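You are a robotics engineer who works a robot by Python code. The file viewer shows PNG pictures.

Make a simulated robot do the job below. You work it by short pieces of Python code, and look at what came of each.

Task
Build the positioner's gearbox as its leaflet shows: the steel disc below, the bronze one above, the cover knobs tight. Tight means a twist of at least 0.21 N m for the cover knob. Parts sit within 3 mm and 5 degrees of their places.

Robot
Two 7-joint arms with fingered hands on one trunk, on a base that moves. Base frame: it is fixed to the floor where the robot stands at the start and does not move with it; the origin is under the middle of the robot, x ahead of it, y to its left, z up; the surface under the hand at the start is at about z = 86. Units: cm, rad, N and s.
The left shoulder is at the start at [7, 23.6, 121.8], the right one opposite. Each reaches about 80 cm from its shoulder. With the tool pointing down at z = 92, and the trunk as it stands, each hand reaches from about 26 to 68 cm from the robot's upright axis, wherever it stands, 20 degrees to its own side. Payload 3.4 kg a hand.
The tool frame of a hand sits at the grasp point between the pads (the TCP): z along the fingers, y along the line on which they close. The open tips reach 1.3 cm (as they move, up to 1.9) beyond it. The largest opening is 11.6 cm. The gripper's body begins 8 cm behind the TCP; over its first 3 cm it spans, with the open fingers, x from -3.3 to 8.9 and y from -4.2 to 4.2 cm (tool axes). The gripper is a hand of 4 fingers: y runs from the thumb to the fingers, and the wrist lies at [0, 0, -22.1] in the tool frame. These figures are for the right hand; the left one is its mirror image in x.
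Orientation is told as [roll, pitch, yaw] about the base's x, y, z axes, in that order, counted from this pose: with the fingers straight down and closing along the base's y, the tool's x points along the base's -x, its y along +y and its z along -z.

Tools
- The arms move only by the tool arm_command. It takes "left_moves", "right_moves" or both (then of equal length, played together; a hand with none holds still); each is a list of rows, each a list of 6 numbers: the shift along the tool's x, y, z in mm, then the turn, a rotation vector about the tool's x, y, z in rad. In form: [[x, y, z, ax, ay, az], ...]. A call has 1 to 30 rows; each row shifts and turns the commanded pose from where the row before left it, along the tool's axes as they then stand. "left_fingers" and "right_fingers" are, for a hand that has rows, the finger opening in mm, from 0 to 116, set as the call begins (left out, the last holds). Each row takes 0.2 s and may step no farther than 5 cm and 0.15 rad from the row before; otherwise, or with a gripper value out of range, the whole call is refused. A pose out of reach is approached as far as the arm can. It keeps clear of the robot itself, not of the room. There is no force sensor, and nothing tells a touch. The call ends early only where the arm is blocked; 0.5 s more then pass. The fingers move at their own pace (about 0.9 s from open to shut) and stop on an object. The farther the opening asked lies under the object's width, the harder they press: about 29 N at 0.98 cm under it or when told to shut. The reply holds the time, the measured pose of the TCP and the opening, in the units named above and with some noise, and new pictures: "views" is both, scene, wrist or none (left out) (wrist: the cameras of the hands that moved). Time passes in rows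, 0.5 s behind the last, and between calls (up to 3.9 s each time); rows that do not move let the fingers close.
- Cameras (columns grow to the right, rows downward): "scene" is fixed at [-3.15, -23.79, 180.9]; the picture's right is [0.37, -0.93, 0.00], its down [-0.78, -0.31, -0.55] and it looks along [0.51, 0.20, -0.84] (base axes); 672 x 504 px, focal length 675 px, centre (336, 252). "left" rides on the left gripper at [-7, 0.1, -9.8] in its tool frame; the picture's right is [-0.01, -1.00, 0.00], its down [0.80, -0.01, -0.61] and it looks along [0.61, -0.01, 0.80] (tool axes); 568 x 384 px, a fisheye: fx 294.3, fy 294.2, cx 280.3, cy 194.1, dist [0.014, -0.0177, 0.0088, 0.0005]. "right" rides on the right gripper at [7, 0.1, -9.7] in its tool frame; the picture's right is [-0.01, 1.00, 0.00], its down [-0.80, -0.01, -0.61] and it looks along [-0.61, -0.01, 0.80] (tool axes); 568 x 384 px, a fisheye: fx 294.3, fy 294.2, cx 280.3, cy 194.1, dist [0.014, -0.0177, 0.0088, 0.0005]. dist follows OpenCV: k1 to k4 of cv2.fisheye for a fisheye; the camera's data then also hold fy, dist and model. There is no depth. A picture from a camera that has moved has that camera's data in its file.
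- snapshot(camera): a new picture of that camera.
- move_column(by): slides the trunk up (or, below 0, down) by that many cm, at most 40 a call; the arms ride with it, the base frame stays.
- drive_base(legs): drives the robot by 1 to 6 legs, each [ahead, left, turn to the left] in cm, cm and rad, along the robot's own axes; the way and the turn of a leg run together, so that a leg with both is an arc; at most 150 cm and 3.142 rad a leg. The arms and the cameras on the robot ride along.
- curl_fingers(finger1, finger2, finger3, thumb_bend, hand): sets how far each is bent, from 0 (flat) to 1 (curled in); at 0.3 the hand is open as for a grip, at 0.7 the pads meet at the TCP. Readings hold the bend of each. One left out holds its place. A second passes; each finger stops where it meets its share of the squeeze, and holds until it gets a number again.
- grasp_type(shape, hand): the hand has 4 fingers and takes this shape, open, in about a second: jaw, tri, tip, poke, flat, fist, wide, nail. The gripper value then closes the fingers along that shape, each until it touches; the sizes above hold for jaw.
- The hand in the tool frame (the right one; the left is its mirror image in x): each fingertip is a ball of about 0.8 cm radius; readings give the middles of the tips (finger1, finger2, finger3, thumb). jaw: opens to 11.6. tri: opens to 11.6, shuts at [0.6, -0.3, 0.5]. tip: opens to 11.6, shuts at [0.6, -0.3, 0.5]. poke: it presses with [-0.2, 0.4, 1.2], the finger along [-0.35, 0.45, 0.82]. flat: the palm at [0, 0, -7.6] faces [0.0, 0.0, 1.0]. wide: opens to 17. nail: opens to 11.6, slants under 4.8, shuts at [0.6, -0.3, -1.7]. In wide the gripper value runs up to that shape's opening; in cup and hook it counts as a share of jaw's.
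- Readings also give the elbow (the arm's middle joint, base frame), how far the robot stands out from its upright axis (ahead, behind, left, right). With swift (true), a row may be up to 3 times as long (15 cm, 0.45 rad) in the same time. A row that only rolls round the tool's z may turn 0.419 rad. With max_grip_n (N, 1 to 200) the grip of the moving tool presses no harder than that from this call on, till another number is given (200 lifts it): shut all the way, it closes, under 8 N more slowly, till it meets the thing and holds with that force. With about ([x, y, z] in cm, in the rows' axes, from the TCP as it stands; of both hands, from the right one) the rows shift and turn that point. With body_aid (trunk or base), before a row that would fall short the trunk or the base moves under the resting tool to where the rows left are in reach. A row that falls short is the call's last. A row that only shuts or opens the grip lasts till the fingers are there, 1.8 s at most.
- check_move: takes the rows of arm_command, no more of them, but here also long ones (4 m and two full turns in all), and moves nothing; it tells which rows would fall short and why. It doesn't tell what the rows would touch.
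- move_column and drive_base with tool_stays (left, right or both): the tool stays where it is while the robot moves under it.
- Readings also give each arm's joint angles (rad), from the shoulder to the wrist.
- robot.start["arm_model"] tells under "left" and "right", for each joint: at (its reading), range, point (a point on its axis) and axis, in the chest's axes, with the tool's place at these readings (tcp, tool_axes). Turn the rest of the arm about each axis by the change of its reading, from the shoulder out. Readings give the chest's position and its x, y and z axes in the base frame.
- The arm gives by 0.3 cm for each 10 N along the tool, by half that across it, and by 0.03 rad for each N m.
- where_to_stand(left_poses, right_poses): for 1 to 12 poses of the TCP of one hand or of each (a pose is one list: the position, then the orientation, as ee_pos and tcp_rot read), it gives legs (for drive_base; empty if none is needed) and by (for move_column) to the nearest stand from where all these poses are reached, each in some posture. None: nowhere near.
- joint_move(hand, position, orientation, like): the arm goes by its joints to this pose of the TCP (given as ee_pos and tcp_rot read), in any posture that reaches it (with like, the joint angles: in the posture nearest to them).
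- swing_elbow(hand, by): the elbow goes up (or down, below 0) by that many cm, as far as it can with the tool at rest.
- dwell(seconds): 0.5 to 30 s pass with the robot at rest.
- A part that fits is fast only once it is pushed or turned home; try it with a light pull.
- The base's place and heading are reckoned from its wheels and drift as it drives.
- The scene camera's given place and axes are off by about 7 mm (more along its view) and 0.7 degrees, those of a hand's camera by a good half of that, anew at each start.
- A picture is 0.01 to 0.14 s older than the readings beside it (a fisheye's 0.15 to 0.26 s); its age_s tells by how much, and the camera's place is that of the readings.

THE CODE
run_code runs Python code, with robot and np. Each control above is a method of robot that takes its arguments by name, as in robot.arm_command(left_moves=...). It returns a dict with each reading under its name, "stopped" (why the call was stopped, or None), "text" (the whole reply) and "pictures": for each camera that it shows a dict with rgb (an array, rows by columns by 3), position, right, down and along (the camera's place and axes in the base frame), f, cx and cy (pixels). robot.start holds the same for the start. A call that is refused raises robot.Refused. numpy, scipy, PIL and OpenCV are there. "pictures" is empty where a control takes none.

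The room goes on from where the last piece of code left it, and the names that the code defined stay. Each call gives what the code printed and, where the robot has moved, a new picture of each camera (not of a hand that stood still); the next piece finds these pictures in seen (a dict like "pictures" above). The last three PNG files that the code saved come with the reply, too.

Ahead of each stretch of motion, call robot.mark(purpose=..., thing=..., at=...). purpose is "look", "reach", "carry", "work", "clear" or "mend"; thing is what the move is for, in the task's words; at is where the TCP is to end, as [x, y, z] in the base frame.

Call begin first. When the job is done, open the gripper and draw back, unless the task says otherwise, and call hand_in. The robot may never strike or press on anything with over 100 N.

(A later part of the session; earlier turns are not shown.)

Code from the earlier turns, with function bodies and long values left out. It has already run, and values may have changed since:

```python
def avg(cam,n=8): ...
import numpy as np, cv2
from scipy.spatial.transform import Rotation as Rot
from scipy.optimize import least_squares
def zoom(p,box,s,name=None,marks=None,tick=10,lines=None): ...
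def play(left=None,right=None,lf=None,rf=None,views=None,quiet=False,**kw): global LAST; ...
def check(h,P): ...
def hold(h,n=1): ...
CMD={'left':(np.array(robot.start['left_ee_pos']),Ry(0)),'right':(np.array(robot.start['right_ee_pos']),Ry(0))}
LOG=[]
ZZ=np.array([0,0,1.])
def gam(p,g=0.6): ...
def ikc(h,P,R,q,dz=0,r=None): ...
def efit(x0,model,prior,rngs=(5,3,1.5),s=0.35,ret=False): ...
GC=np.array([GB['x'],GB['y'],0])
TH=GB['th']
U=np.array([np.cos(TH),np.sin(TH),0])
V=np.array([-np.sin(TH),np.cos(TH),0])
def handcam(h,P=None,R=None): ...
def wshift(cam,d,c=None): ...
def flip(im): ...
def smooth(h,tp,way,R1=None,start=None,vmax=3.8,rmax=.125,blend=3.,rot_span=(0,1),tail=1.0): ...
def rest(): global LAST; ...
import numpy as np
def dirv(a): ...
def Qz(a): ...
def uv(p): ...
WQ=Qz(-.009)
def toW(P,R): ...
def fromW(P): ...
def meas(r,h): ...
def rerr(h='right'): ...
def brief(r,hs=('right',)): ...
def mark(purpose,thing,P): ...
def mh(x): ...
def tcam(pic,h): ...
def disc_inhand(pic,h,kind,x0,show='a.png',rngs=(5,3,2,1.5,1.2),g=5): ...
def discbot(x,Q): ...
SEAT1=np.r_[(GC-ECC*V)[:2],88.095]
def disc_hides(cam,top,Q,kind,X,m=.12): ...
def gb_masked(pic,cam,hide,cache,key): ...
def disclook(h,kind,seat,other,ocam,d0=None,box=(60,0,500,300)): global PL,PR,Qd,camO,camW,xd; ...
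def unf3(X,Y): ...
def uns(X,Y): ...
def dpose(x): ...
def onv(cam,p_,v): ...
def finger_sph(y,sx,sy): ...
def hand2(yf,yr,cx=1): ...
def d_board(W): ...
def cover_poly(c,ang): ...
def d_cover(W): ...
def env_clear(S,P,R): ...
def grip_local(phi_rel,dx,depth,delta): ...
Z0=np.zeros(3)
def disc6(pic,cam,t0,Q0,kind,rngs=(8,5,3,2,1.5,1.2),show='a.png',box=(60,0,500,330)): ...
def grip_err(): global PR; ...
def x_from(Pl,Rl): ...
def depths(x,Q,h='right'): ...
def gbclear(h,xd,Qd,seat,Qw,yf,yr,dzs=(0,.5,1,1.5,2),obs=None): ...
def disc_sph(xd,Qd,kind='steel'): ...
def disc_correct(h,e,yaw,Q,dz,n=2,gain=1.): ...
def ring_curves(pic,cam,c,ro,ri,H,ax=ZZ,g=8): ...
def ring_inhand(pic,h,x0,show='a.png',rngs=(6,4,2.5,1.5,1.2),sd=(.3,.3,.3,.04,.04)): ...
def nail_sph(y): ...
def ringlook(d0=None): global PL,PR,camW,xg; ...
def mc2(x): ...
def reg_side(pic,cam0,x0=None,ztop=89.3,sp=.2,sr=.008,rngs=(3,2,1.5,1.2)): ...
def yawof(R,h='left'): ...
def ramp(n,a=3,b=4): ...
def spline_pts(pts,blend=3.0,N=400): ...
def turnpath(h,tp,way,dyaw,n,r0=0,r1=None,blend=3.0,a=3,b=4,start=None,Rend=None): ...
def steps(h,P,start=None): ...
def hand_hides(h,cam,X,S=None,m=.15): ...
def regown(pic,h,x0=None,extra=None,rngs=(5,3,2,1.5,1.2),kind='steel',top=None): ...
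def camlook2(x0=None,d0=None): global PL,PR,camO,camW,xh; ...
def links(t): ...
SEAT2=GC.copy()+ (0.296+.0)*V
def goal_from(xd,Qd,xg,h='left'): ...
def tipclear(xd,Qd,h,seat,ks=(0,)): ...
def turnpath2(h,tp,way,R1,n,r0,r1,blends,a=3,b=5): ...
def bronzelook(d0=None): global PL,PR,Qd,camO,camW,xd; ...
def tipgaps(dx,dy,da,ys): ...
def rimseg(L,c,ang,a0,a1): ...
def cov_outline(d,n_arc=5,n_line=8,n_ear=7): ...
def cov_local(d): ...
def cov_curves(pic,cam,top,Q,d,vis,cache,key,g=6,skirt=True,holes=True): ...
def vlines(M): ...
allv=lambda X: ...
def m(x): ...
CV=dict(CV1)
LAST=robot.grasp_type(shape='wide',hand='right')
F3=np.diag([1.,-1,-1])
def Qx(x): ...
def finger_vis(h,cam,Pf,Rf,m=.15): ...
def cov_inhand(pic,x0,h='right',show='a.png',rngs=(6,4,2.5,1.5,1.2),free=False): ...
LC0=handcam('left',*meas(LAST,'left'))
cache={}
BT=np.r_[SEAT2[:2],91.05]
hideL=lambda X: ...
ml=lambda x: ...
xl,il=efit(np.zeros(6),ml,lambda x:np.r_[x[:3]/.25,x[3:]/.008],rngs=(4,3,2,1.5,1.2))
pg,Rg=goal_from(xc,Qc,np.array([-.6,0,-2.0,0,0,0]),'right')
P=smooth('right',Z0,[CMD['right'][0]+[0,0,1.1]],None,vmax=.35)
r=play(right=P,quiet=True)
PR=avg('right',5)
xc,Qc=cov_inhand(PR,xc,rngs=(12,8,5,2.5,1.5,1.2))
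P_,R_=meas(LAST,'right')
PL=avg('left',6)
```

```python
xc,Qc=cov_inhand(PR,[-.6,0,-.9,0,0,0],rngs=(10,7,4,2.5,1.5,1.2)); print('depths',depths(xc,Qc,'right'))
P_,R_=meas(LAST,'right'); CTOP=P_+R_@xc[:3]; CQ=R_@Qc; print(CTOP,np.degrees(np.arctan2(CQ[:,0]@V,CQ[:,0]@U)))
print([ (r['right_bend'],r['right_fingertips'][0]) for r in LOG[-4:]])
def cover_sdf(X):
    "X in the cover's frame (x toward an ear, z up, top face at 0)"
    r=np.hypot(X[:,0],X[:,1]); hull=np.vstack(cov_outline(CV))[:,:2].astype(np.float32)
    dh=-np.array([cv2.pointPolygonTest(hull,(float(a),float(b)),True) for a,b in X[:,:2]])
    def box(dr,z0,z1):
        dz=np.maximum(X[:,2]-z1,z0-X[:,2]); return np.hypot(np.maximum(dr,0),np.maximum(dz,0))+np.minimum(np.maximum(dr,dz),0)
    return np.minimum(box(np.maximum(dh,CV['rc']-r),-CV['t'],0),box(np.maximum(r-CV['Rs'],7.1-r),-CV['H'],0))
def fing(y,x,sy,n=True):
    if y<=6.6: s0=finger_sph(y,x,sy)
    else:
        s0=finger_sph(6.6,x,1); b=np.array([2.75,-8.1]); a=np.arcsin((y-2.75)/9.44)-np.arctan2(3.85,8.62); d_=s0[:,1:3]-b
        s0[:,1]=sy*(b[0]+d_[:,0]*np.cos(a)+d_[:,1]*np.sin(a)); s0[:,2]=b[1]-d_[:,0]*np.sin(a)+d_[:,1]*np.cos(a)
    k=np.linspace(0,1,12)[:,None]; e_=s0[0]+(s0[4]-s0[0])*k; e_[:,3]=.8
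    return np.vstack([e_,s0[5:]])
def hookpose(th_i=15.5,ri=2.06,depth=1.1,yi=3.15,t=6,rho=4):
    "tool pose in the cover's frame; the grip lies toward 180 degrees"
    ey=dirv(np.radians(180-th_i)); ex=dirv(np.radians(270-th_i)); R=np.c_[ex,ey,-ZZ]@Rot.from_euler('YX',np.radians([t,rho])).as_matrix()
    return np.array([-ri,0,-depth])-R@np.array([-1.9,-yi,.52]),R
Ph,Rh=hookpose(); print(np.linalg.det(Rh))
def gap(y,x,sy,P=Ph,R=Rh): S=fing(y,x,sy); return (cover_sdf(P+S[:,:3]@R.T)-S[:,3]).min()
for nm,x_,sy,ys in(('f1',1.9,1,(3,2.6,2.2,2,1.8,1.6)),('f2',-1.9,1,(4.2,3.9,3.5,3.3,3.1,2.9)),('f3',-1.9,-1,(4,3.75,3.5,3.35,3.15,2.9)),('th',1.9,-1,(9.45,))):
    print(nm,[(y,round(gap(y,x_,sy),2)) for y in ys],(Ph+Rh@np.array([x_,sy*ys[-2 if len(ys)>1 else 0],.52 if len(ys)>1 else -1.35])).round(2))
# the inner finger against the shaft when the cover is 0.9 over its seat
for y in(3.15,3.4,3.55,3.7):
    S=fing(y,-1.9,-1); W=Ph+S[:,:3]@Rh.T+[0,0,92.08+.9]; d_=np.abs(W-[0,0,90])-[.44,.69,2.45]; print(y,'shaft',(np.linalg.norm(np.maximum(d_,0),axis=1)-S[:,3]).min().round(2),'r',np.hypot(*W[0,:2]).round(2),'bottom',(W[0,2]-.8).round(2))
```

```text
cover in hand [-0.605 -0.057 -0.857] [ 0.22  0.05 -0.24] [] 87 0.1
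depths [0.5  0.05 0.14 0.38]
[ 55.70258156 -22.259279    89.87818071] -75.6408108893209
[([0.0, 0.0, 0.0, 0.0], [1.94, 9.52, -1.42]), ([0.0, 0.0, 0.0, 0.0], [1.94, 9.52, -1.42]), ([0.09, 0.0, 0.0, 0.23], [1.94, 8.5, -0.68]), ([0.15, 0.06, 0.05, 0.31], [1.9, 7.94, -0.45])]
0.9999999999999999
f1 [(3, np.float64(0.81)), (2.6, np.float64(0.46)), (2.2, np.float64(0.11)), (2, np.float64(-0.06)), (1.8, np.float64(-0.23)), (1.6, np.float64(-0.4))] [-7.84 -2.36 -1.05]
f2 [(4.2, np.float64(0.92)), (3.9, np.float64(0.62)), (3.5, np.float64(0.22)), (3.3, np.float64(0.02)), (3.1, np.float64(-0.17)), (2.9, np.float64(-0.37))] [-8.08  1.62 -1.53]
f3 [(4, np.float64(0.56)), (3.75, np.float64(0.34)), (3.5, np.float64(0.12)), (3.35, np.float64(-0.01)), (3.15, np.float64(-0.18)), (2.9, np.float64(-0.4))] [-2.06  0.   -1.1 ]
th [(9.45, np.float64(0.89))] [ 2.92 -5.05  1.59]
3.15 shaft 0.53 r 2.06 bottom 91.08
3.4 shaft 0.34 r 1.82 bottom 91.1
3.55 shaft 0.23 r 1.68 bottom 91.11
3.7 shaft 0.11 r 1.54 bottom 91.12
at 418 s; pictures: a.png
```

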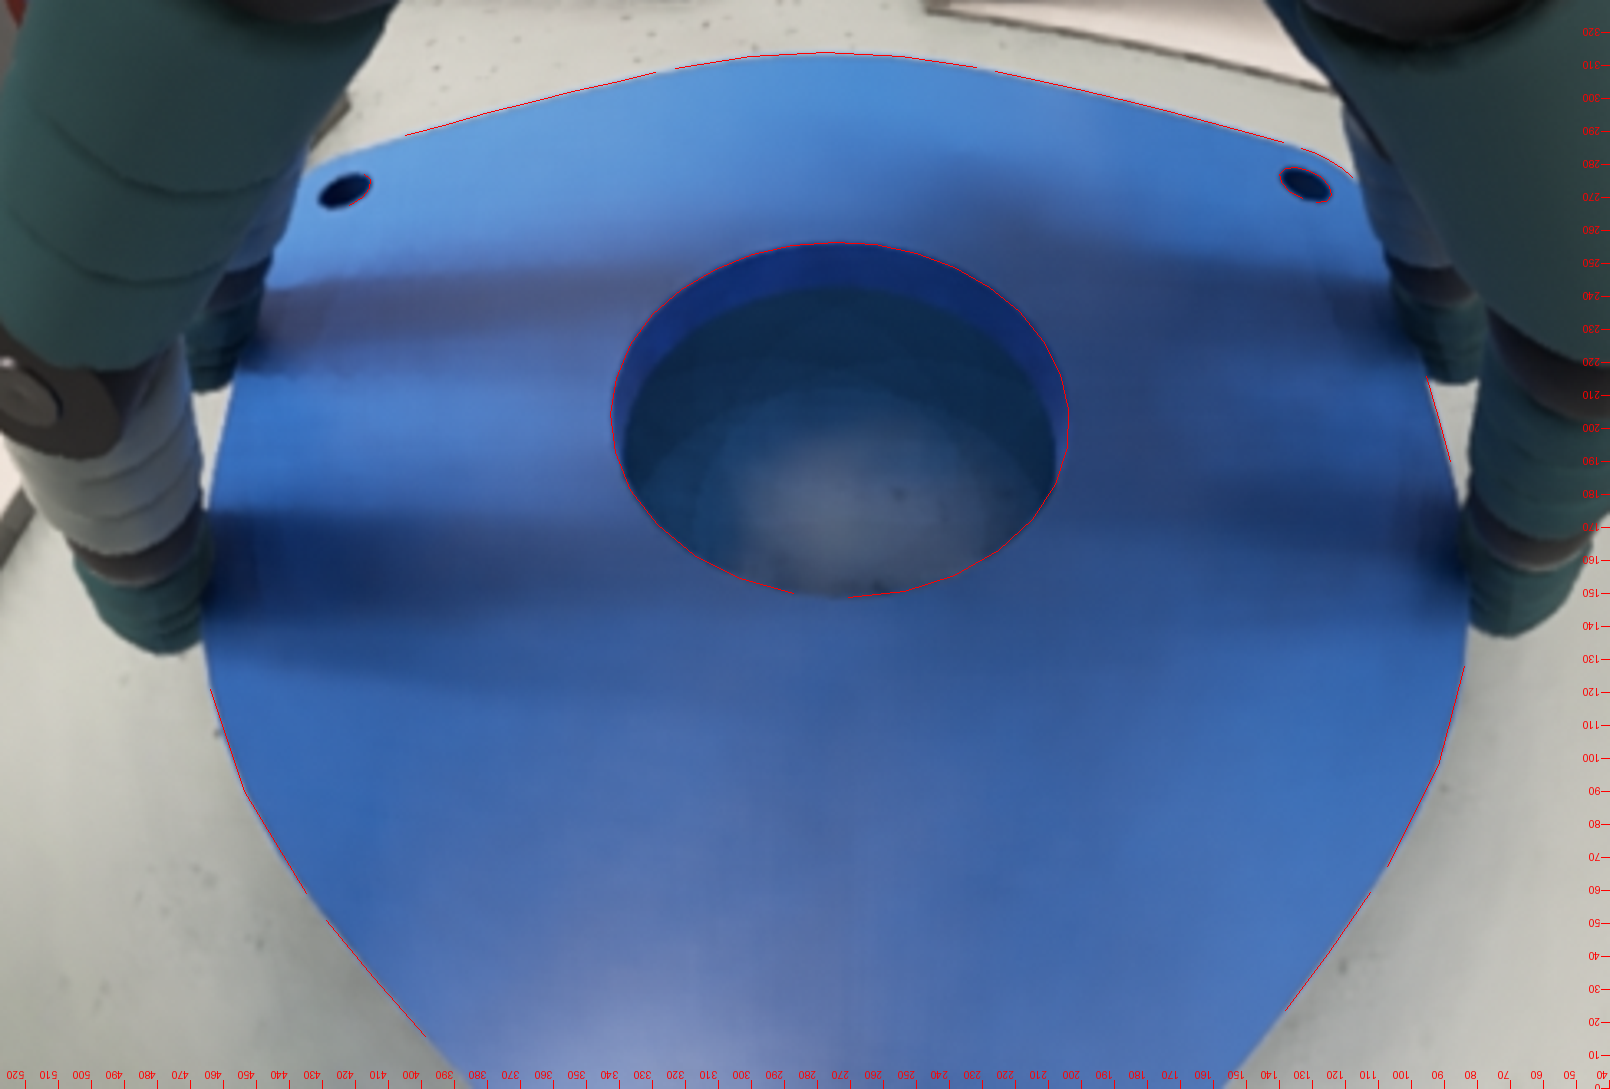

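```python
CQ2=Qz(np.arctan2(CQ[1,0],CQ[0,0])+2*np.pi/3); off=rerr('right')*[1,1,0]; print(off)
Rg=CQ2@Rh; pg=CTOP+CQ2@Ph-np.array([.09,.39,0]); print(yawof(Rg),uv(pg),pg[2])
hv=pg+[0,0,3.0]; p,R=CMD['right']
P=turnpath2('right',Z0,[p+[0,0,3.3],hv],Rg,9,2,9,(1.8,),a=2,b=3); print(steps('right',P))
So=np.vstack([fing(9.45,x_,sy) for x_ in(1.9,-1.9) for sy in(1,-1)])
print([round((cover_sdf((p_+[.09,.39,0]+So[:,:3]@R_.T-CTOP)@CQ2)-So[:,3]).min(),2) for p_,R_ in P])
print(check('right',P+[(pg,Rg)]))
```

```text
[0.0783549  0.37305328 0.        ]
118.85918911067908 [56.68490099 -3.97758622] 89.27414724779167
(np.float64(1.2189741735584296), np.float64(0.058426985502858284))
[np.float64(0.8), np.float64(1.4), np.float64(2.38), np.float64(3.03), np.float64(3.23), np.float64(3.33), np.float64(3.42), np.float64(3.47), np.float64(3.49)]
every row is in reach
right fingertips at the last pose, as now bent (base frame): [[43.6, -27.5, 89.5], [42.4, -23.8, 89.3], [59.7, -21.6, 90.6], [59.6, -25.5, 90.7]]
at 418 s; pictures: scene
```

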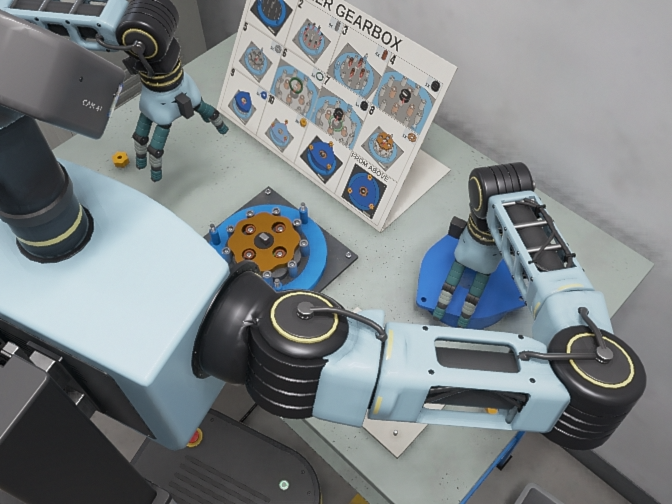

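```python
for dz in(0.9,5.2):
    q,er,mg=ikc('right',fromW(np.r_[GC[:2],92.08+dz]+Qz(TH)@Ph),WQ.T@Qz(TH)@Rh,np.array(LAST['right_joint angles'])); print(q.round(2),round(er,2),mg.min().round(2))
mark('mend','cover',pg)
r=play(right=P,rf=170,quiet=True)
bend=lambda y:round(.3+(6.6-y)/14.4,3)
LAST=robot.curl_fingers(finger1=bend(2.9),finger2=bend(4.1),finger3=bend(3.9),hand='right'); LOG.append({k:v for k,v in LAST.items() if k!='pictures'}); rest(); brief(LAST); print(LAST['right_bend'])
def x_of(top,Q):
    s_=least_squares(lambda y:Rot.from_matrix(Qx(np.r_[0,0,0,y]).T@Q).as_rotvec(),[0,0,np.arctan2(Q[1,0],Q[0,0])]); return np.r_[top,s_.x]
P_,R_=meas(LAST,'right'); x0=x_of(R_.T@(CTOP-P_),R_.T@CQ2); PR=avg('right',5); xc,Qc=cov_inhand(PR,x0,rngs=(8,5,3,2,1.5,1.2))
xgoal=x_of(-Rh.T@Ph,Rh.T); print(xgoal[:3].round(2),np.degrees(xgoal[3:]).round(2))
```

```text
[ 1.6   0.22 -1.87  2.09  1.5  -1.44 -0.7 ] 0.0 0.42
[ 1.76  0.22 -1.84  2.12  1.67 -1.42 -0.72] 0.0 0.39
right t=422.5 pos [ 50.96 -25.11  92.27] err [ 0.23  0.49 -0.  ] [ 0.07 -0.29 -0.05] w 12.2 stopped None
   tips [[1.88, 4.03, 0.77], [-1.9, 5.64, 0.63], [-1.92, -6.0, 0.61], [1.9, -9.5, -1.41]] q [1.239, 1.517, -1.492, 2.18, 1.271, -1.381, -2.641]
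[0.47, 0.36, 0.35, 0.0]
cover in hand [-2.669 -5.017  2.521] [  -4.26   -6.03 -105.31] [] 114 0.11
[-2.33 -5.21 -0.49] [  -3.99   -6.   -105.29]
at 422 s; pictures: scene, right, a.png
```

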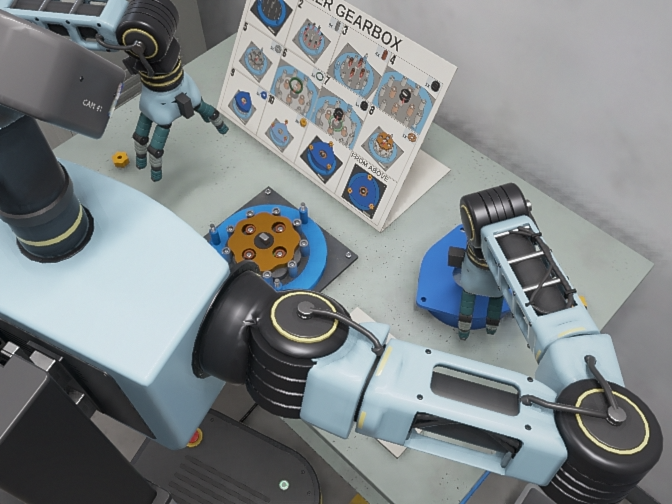

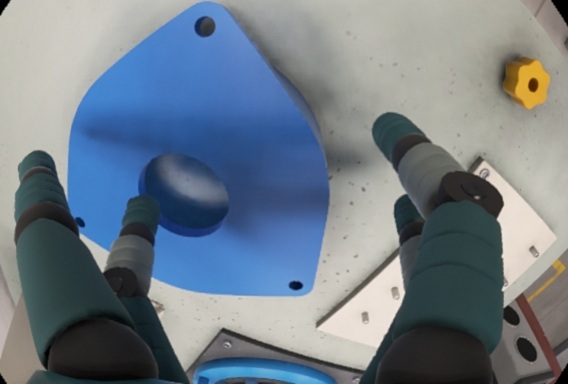

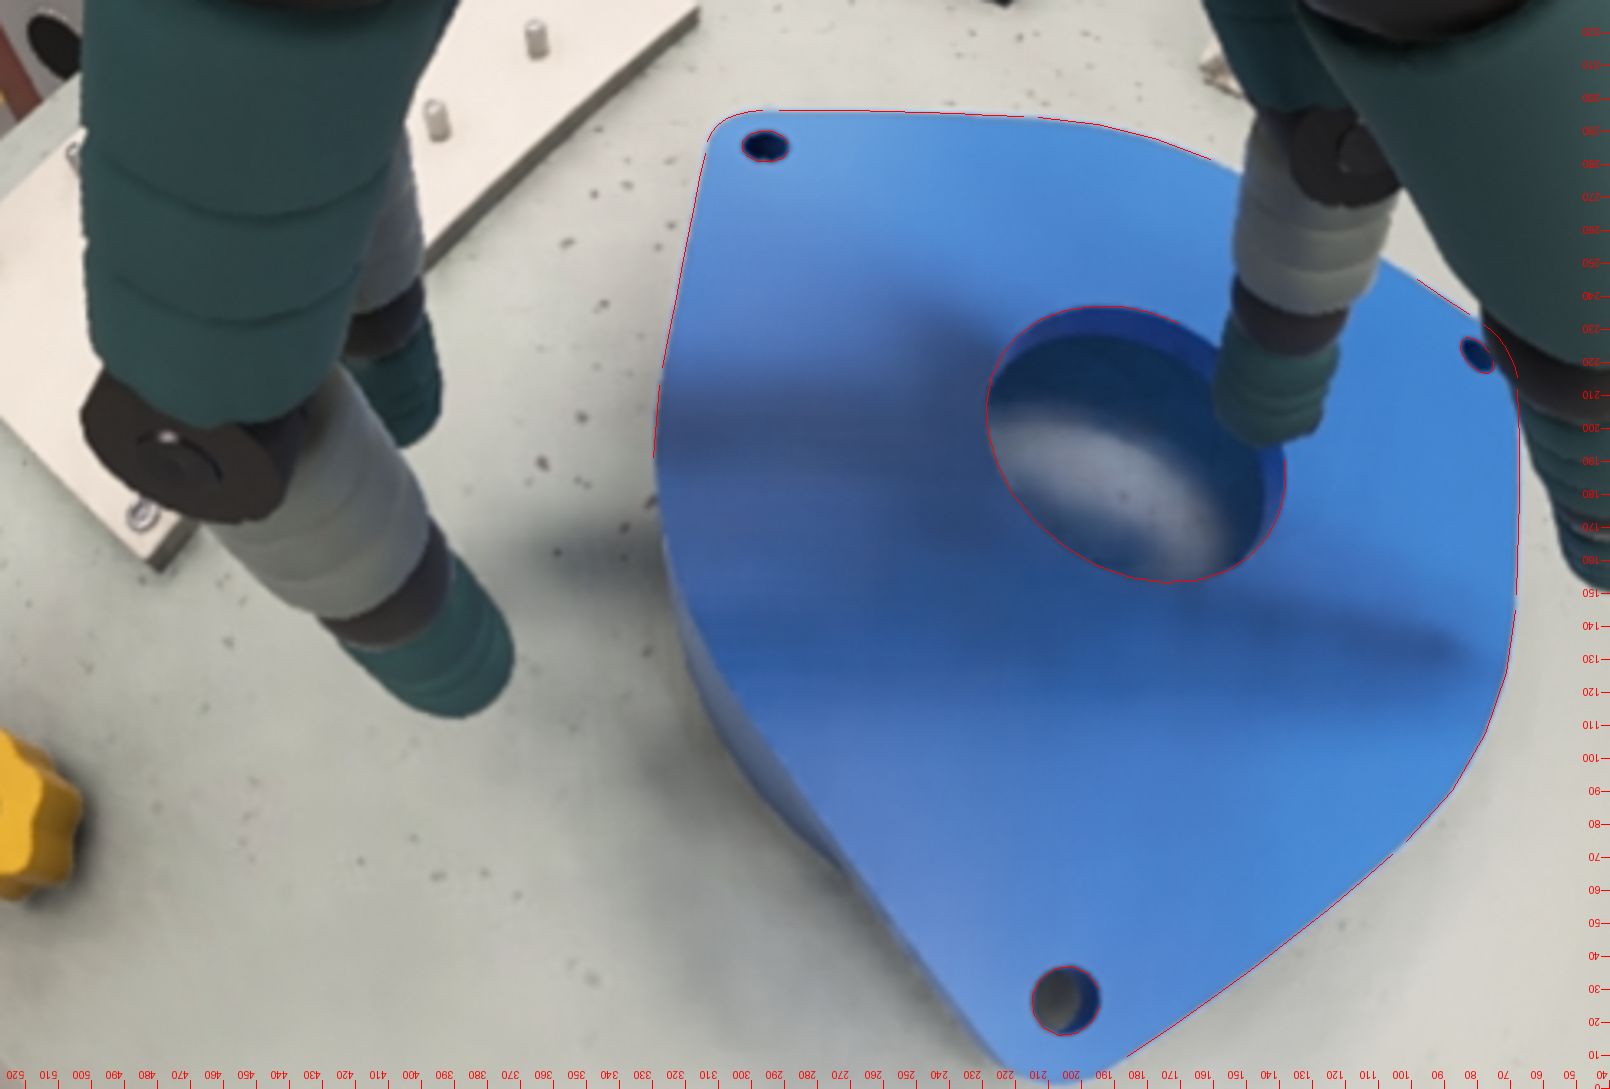

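```python
print(LOG[-1]['text']); print([(r['clock'],r['right_bend'],r['right_fingertips']) for r in LOG[-3:]])
s=robot.snapshot(camera='right'); print({k:s.get(k) for k in('clock','right_bend','right_fingertips','right_shape')})
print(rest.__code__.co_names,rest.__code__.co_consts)
```

```text
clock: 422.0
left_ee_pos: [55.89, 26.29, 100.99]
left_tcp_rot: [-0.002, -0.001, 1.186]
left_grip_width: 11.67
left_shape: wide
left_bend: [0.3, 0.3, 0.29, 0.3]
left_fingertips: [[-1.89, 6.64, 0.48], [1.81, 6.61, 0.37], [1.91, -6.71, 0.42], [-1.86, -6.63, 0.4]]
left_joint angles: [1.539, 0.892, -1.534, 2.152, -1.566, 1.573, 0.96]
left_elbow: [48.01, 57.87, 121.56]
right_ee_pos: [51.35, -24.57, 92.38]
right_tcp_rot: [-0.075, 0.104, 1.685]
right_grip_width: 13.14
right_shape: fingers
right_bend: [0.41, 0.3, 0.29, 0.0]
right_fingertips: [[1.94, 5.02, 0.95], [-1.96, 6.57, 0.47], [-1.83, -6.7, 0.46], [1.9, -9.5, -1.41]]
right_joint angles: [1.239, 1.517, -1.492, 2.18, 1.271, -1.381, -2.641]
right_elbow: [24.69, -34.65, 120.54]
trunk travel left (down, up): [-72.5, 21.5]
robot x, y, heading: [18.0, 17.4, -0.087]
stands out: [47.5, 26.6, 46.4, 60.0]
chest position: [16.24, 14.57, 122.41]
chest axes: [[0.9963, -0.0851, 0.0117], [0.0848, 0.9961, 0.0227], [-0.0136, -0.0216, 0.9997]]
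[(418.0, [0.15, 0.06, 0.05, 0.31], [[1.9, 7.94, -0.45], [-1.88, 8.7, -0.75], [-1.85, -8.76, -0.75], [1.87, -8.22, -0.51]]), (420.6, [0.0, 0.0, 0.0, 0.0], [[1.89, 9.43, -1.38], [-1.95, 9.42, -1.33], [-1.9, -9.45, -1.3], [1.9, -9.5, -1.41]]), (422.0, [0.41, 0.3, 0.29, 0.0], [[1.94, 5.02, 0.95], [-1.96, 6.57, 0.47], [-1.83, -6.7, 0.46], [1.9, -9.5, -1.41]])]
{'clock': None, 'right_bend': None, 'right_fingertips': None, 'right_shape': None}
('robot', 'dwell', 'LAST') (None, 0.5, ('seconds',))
at 422 s; pictures: none, as the robot has not moved
```

```python
LAST=robot.dwell(seconds=1.0); brief(LAST); print(LAST['right_bend'])
```

```text
right t=423.5 pos [ 50.96 -25.11  92.27] err [ 0.23  0.49 -0.  ] [ 0.07 -0.29 -0.05] w 11.08 stopped None
   tips [[1.94, 3.0, 0.53], [-1.93, 4.27, 0.52], [-1.86, -4.23, 0.49], [1.9, -9.5, -1.41]] q [1.239, 1.517, -1.492, 2.18, 1.271, -1.381, -2.641]
[0.55, 0.47, 0.46, 0.0]
at 423 s; pictures: scene, right
```

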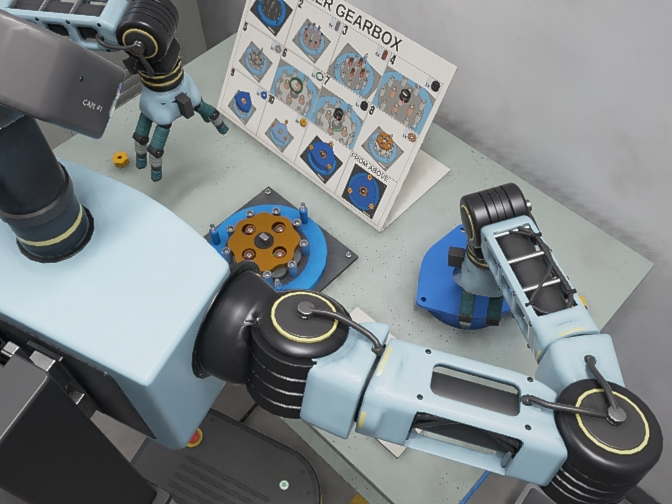

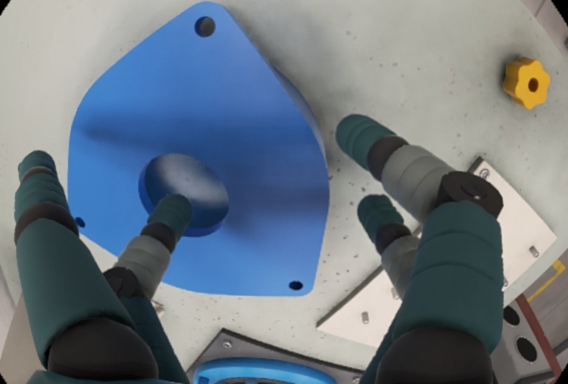

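```python
pg,Rg=goal_from(xc,Qc,xgoal,'right'); print((pg-CMD['right'][0]).round(2),np.degrees(Rot.from_matrix(Rg@CMD['right'][1].T).as_rotvec()).round(2))
P=smooth('right',Z0,[pg],Rg,vmax=1.0); mark('reach','cover',pg)
r=play(right=P,quiet=True); rest(); brief(LAST); print(LAST['right_bend'],LAST['right_shape'])
PR=avg('right',5); xc,Qc=cov_inhand(PR,xgoal)
def hookinfo():
    T=np.array(LAST['right_fingertips']); L=(T-xc[:3])@Qc
    print('tips r',np.hypot(L[:,0],L[:,1]).round(2),'angle',(np.degrees(np.arctan2(L[:,1],L[:,0]))%360).round(1),'depth',(-L[:,2]).round(2))
hookinfo()
```

```text
[ 0.01  0.02 -3.01] [-0.    0.27  0.  ]
right t=425.8 pos [ 50.87 -25.21  89.25] err [ 0.12  0.37 -0.01] [-0.08 -0.24 -0.09] w 11.08 stopped None
   tips [[1.94, 3.0, 0.53], [-1.93, 4.27, 0.52], [-1.85, -4.02, 0.53], [1.9, -9.5, -1.41]] q [1.185, 1.485, -1.532, 2.143, 1.21, -1.314, -2.621]
[0.55, 0.47, 0.48, 0.0] fingers
cover in hand [-2.366 -5.239 -0.495] [  -3.94   -6.21 -105.28] [] 90 0.11
tips r [9.29 9.44 1.31 5.87] angle [193.2 168.2 193.4 300. ] depth [ 1.12  1.61  1.04 -1.66]
at 426 s; pictures: scene, right, a.png
```

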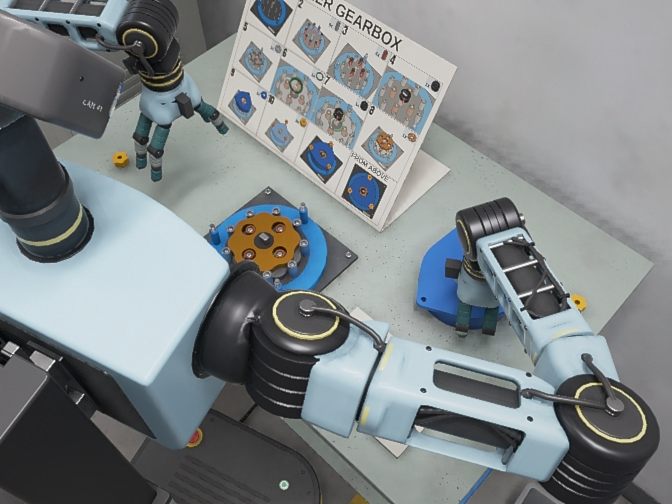

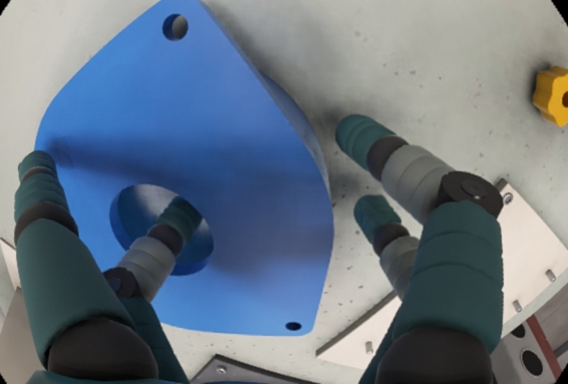

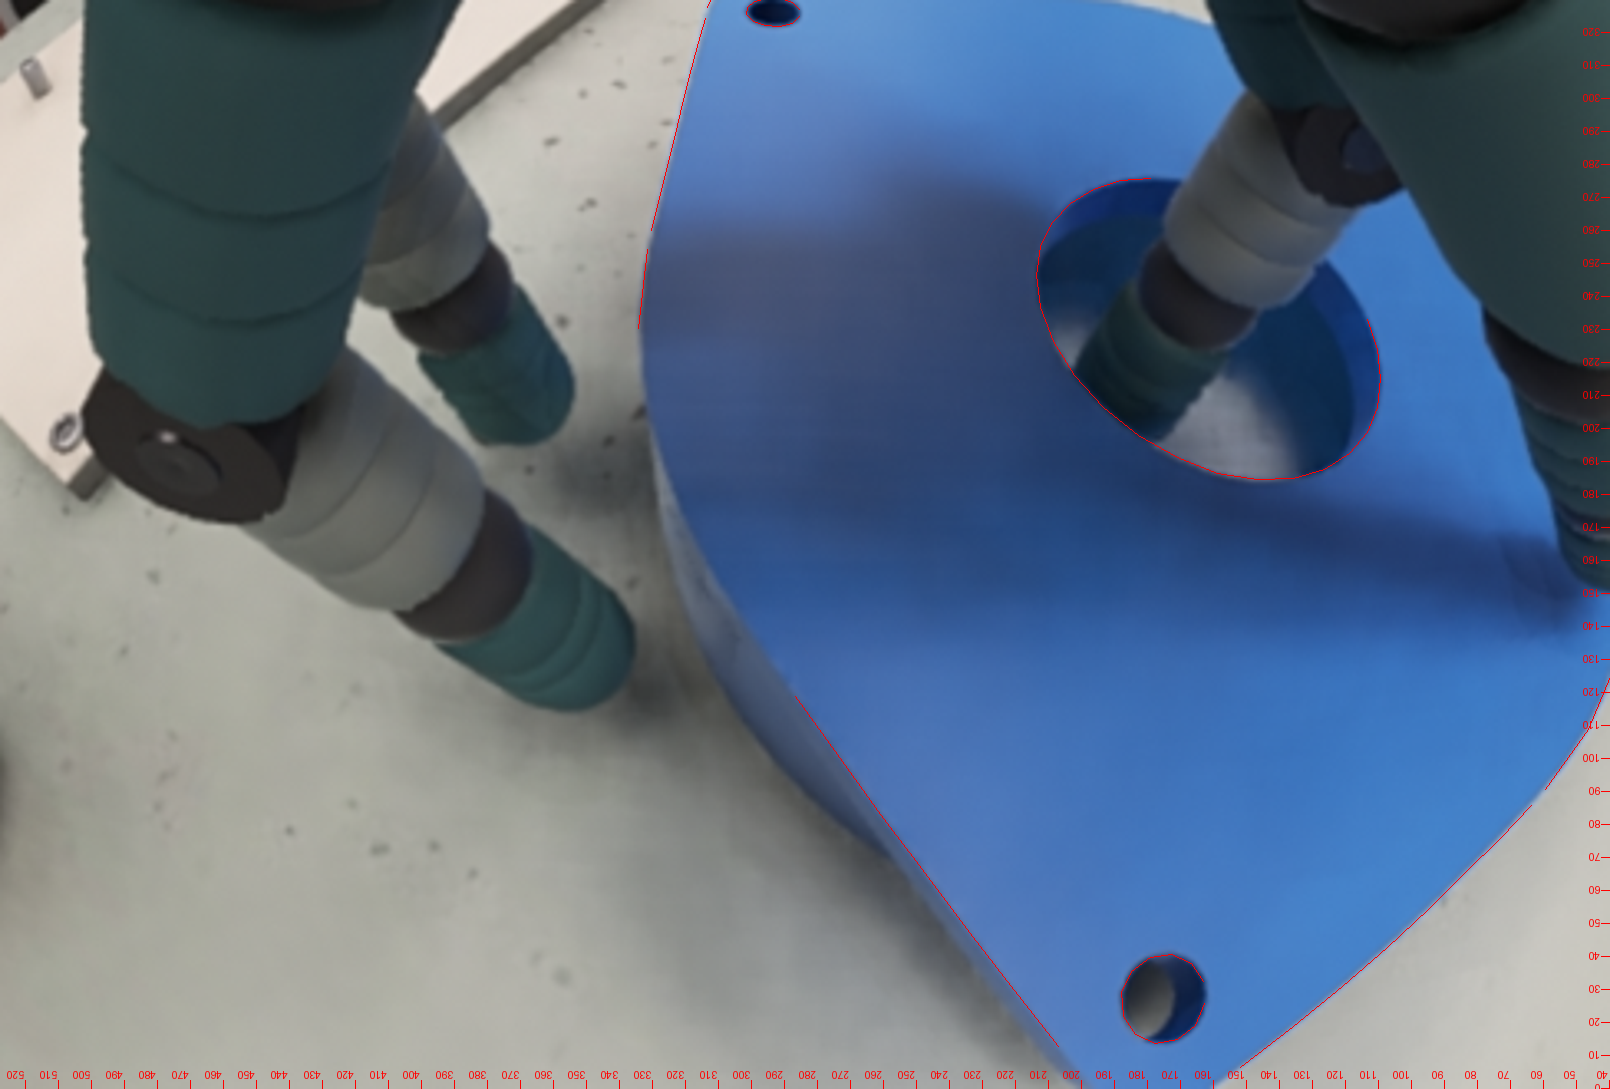

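```python
LAST=robot.curl_fingers(finger1=bend(1.55),finger2=bend(2.76),finger3=bend(2.44),hand='right'); print(LAST['right_fingertips'])
LAST=robot.dwell(seconds=1.0); brief(LAST); print(LAST['right_bend'])
PR=avg('right',5); xc,Qc=cov_inhand(PR,xc); hookinfo()
```

```text
[[1.84, 1.34, 0.49], [-1.93, 2.64, 0.4], [-1.92, -3.36, 0.61], [1.9, -9.5, -1.41]]
right t=428.7 pos [ 50.9  -25.15  89.24] err [ 0.15  0.43 -0.02] [-0.08 -0.24 -0.09] w 9.39 stopped None
   tips [[1.84, 1.34, 0.49], [-1.93, 2.64, 0.4], [-1.86, -3.3, 0.57], [1.9, -9.5, -1.41]] q [1.185, 1.484, -1.531, 2.147, 1.208, -1.316, -2.616]
[0.67, 0.57, 0.52, 0.0]
cover in hand [-2.25  -5.214 -0.829] [  -2.36   -4.95 -103.48] [] 45 0.17
tips r [7.74 7.81 1.93 5.89] angle [199.4 169.7 182.  302.7] depth [ 1.23  1.52  1.44 -1.11]
at 429 s; pictures: scene, right, a.png
```

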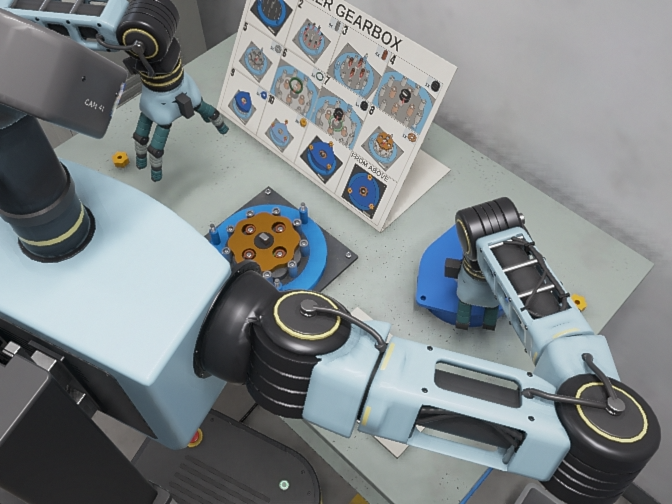

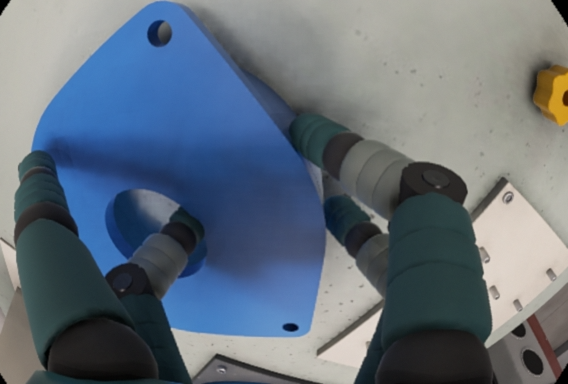

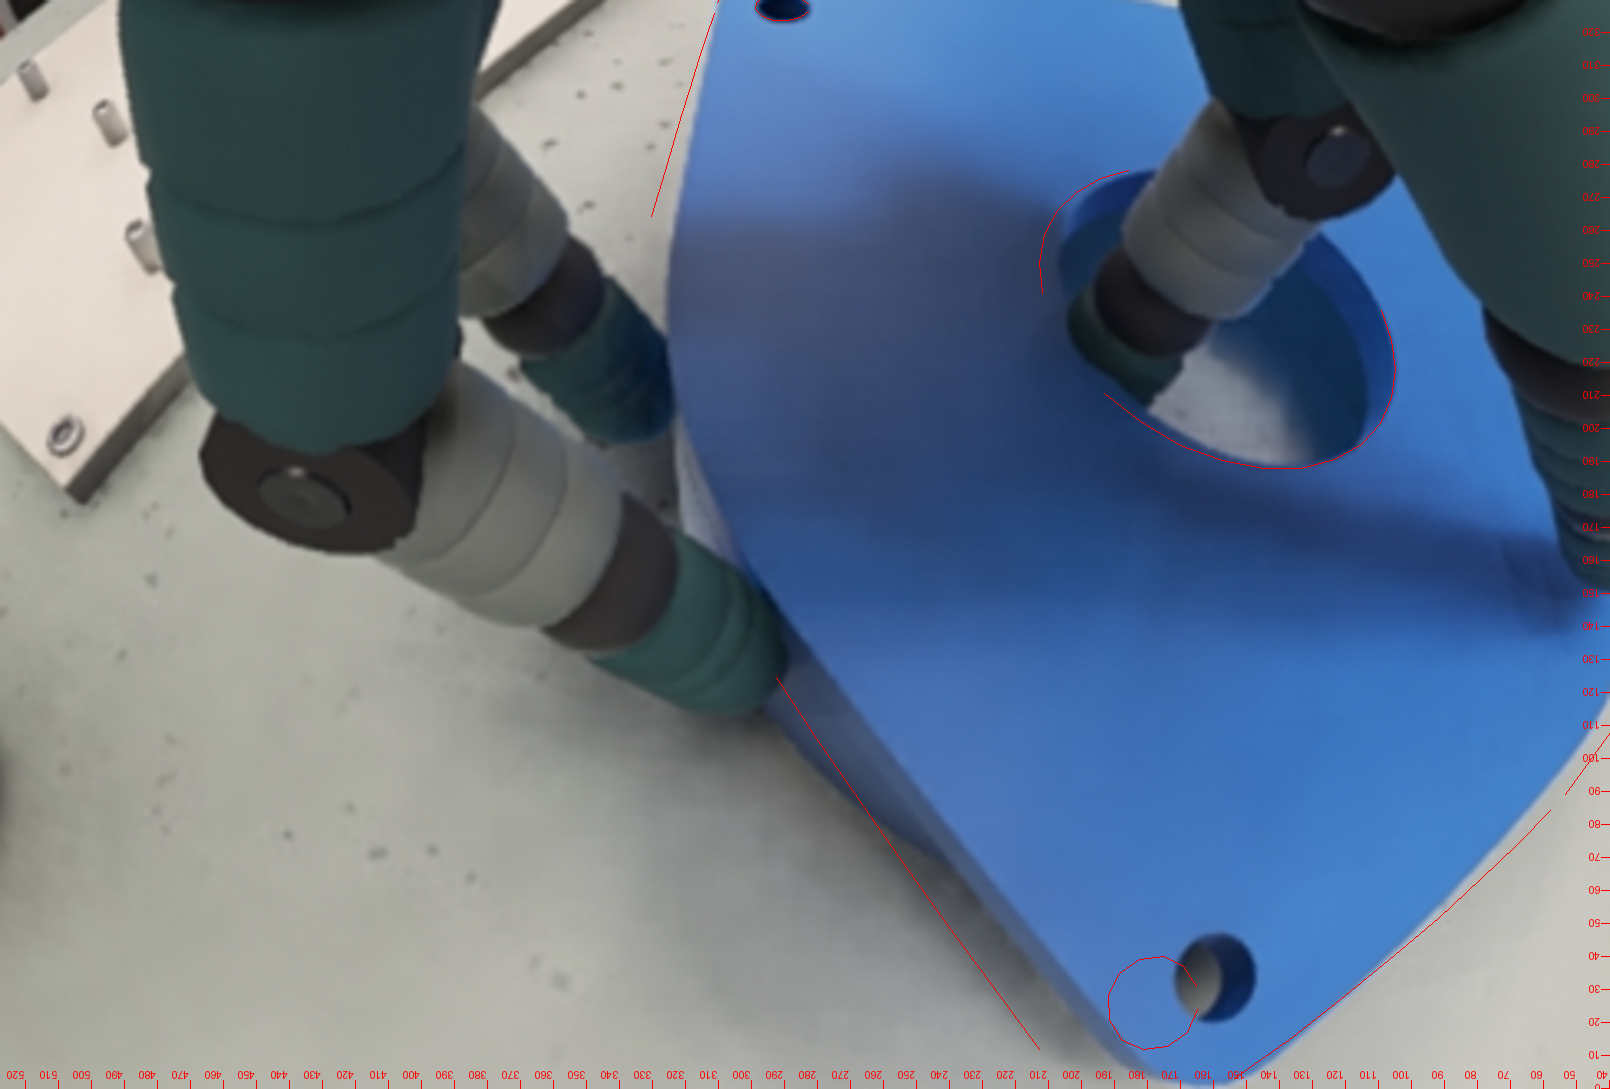

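```python
x0=xgoal.copy(); x0[:3]=[-2.55,-5.7,-.5]
xc,Qc=cov_inhand(PR,x0,rngs=(9,6,4,2.5,1.5,1.2)); hookinfo()
P_,R_=meas(LAST,'right'); Q=R_@Qc; print('top',(P_+R_@xc[:3]).round(2),'tilt',np.degrees([Q[:,2]@U,Q[:,2]@V]).round(2))
```

```text
cover in hand [-2.542 -5.549 -0.552] [  -4.33   -5.89 -106.74] [] 91 0.11
tips r [8.16 8.13 2.3  5.79] angle [196.7 168.5 183.6 295.1] depth [ 1.1   1.5   1.21 -1.6 ]
top [ 56.09 -21.96  89.9 ] tilt [0.25 0.35]
at 429 s; pictures: a.png
```

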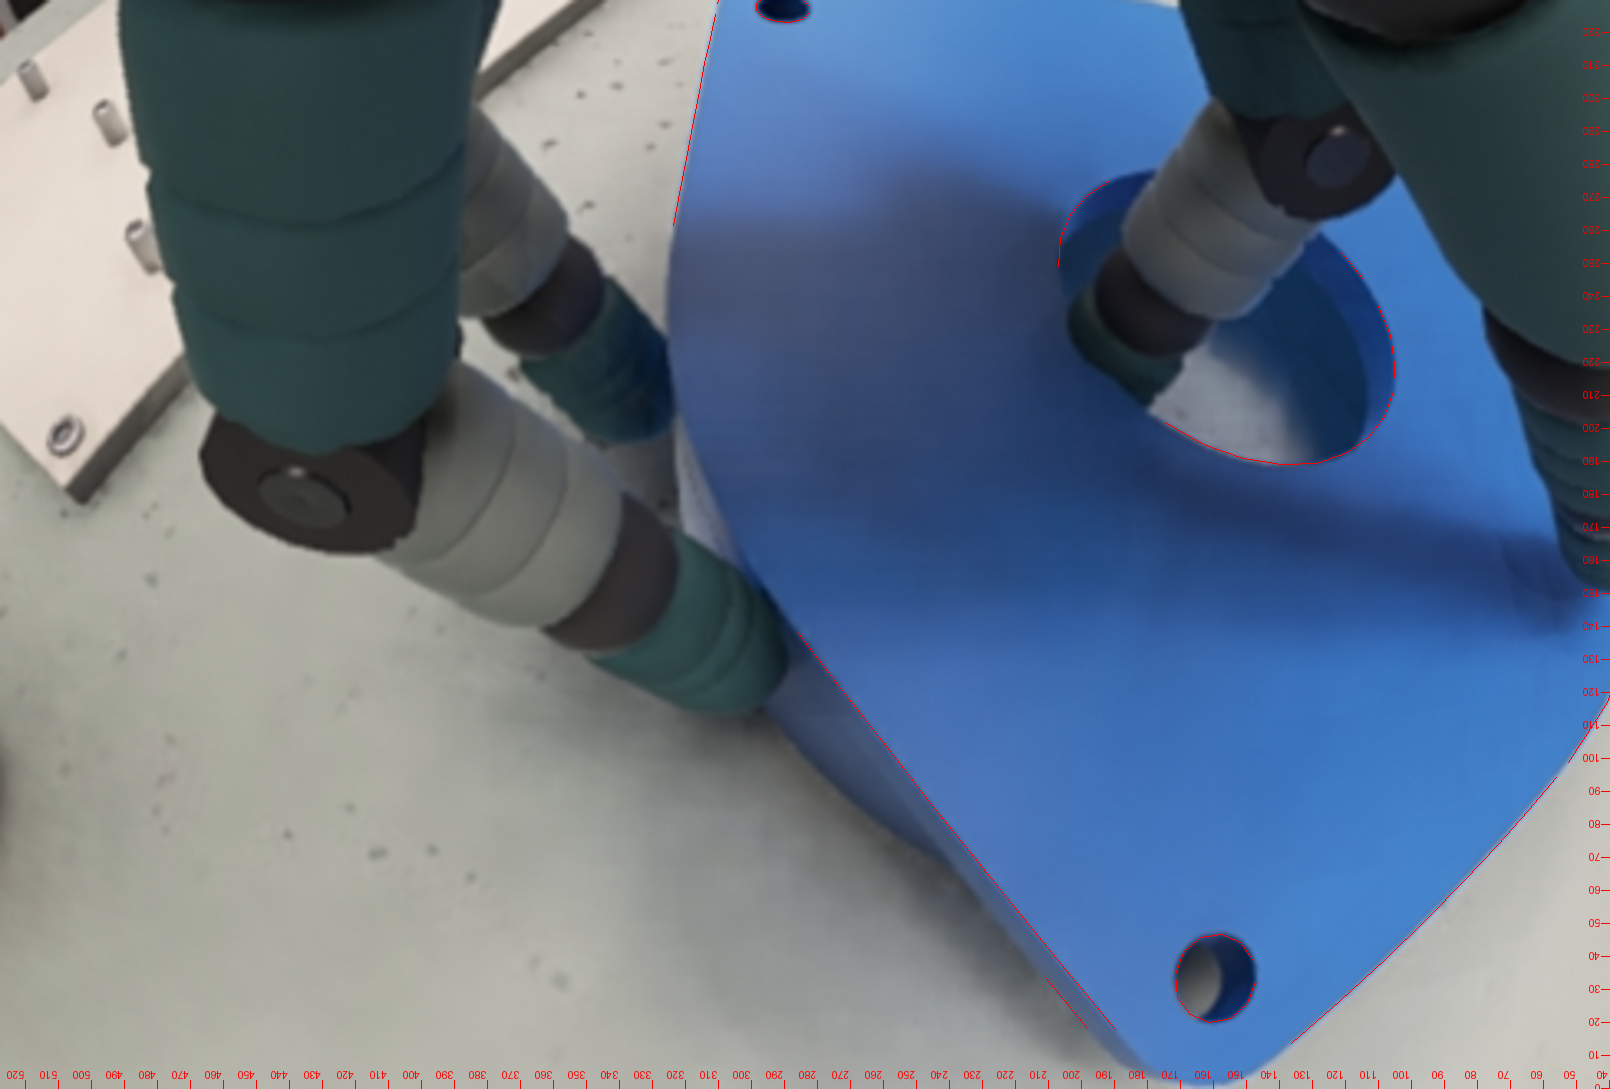

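```python
mark('carry','cover',np.r_[GC[:2],92.98]+Qz(TH)@Ph)
P=smooth('right',Z0,[CMD['right'][0]+[0,0,1.2]],None,vmax=.35)
r=play(right=P,quiet=True); print(r['right_fingertips']); rest(); brief(LAST)
PR=avg('right',5); xc,Qc=cov_inhand(PR,xc,rngs=(10,7,4,2.5,1.5,1.2)); hookinfo()
P_,R_=meas(LAST,'right'); Q=R_@Qc; print('top',(P_+R_@xc[:3]).round(2),'tilt',np.degrees([Q[:,2]@U,Q[:,2]@V]).round(2))
PL=avg('left',6); flip(zoom(dict(PL,rgb=gam(PL,.8)),(310,295,400,375),12)).save('b.png')
```

```text
[[1.87, 1.01, 0.43], [-1.99, 2.47, 0.41], [-1.9, -3.57, 0.72], [1.9, -9.5, -1.41]]
right t=431.0 pos [ 50.82 -25.2   90.81] err [0.07 0.37 0.35] [-0.23 -0.42 -0.12] w 10.57 stopped None
   tips [[1.85, 2.5, 0.62], [-1.99, 3.55, 0.48], [-1.83, -2.22, 0.39], [1.9, -9.5, -1.41]] q [1.204, 1.501, -1.501, 2.168, 1.237, -1.354, -2.625]
cover in hand [-2.792 -5.149  0.062] [  -8.39   -2.24 -107.05] [] 59 0.18
tips r [8.84 8.59 3.02 6.16] angle [194.9 168.6 182.  294.4] depth [ 1.49  1.65  0.71 -2.27]
top [ 55.64 -21.88  90.81] tilt [1.81 5.55]
at 431 s; pictures: scene, right, a.png, b.png
```

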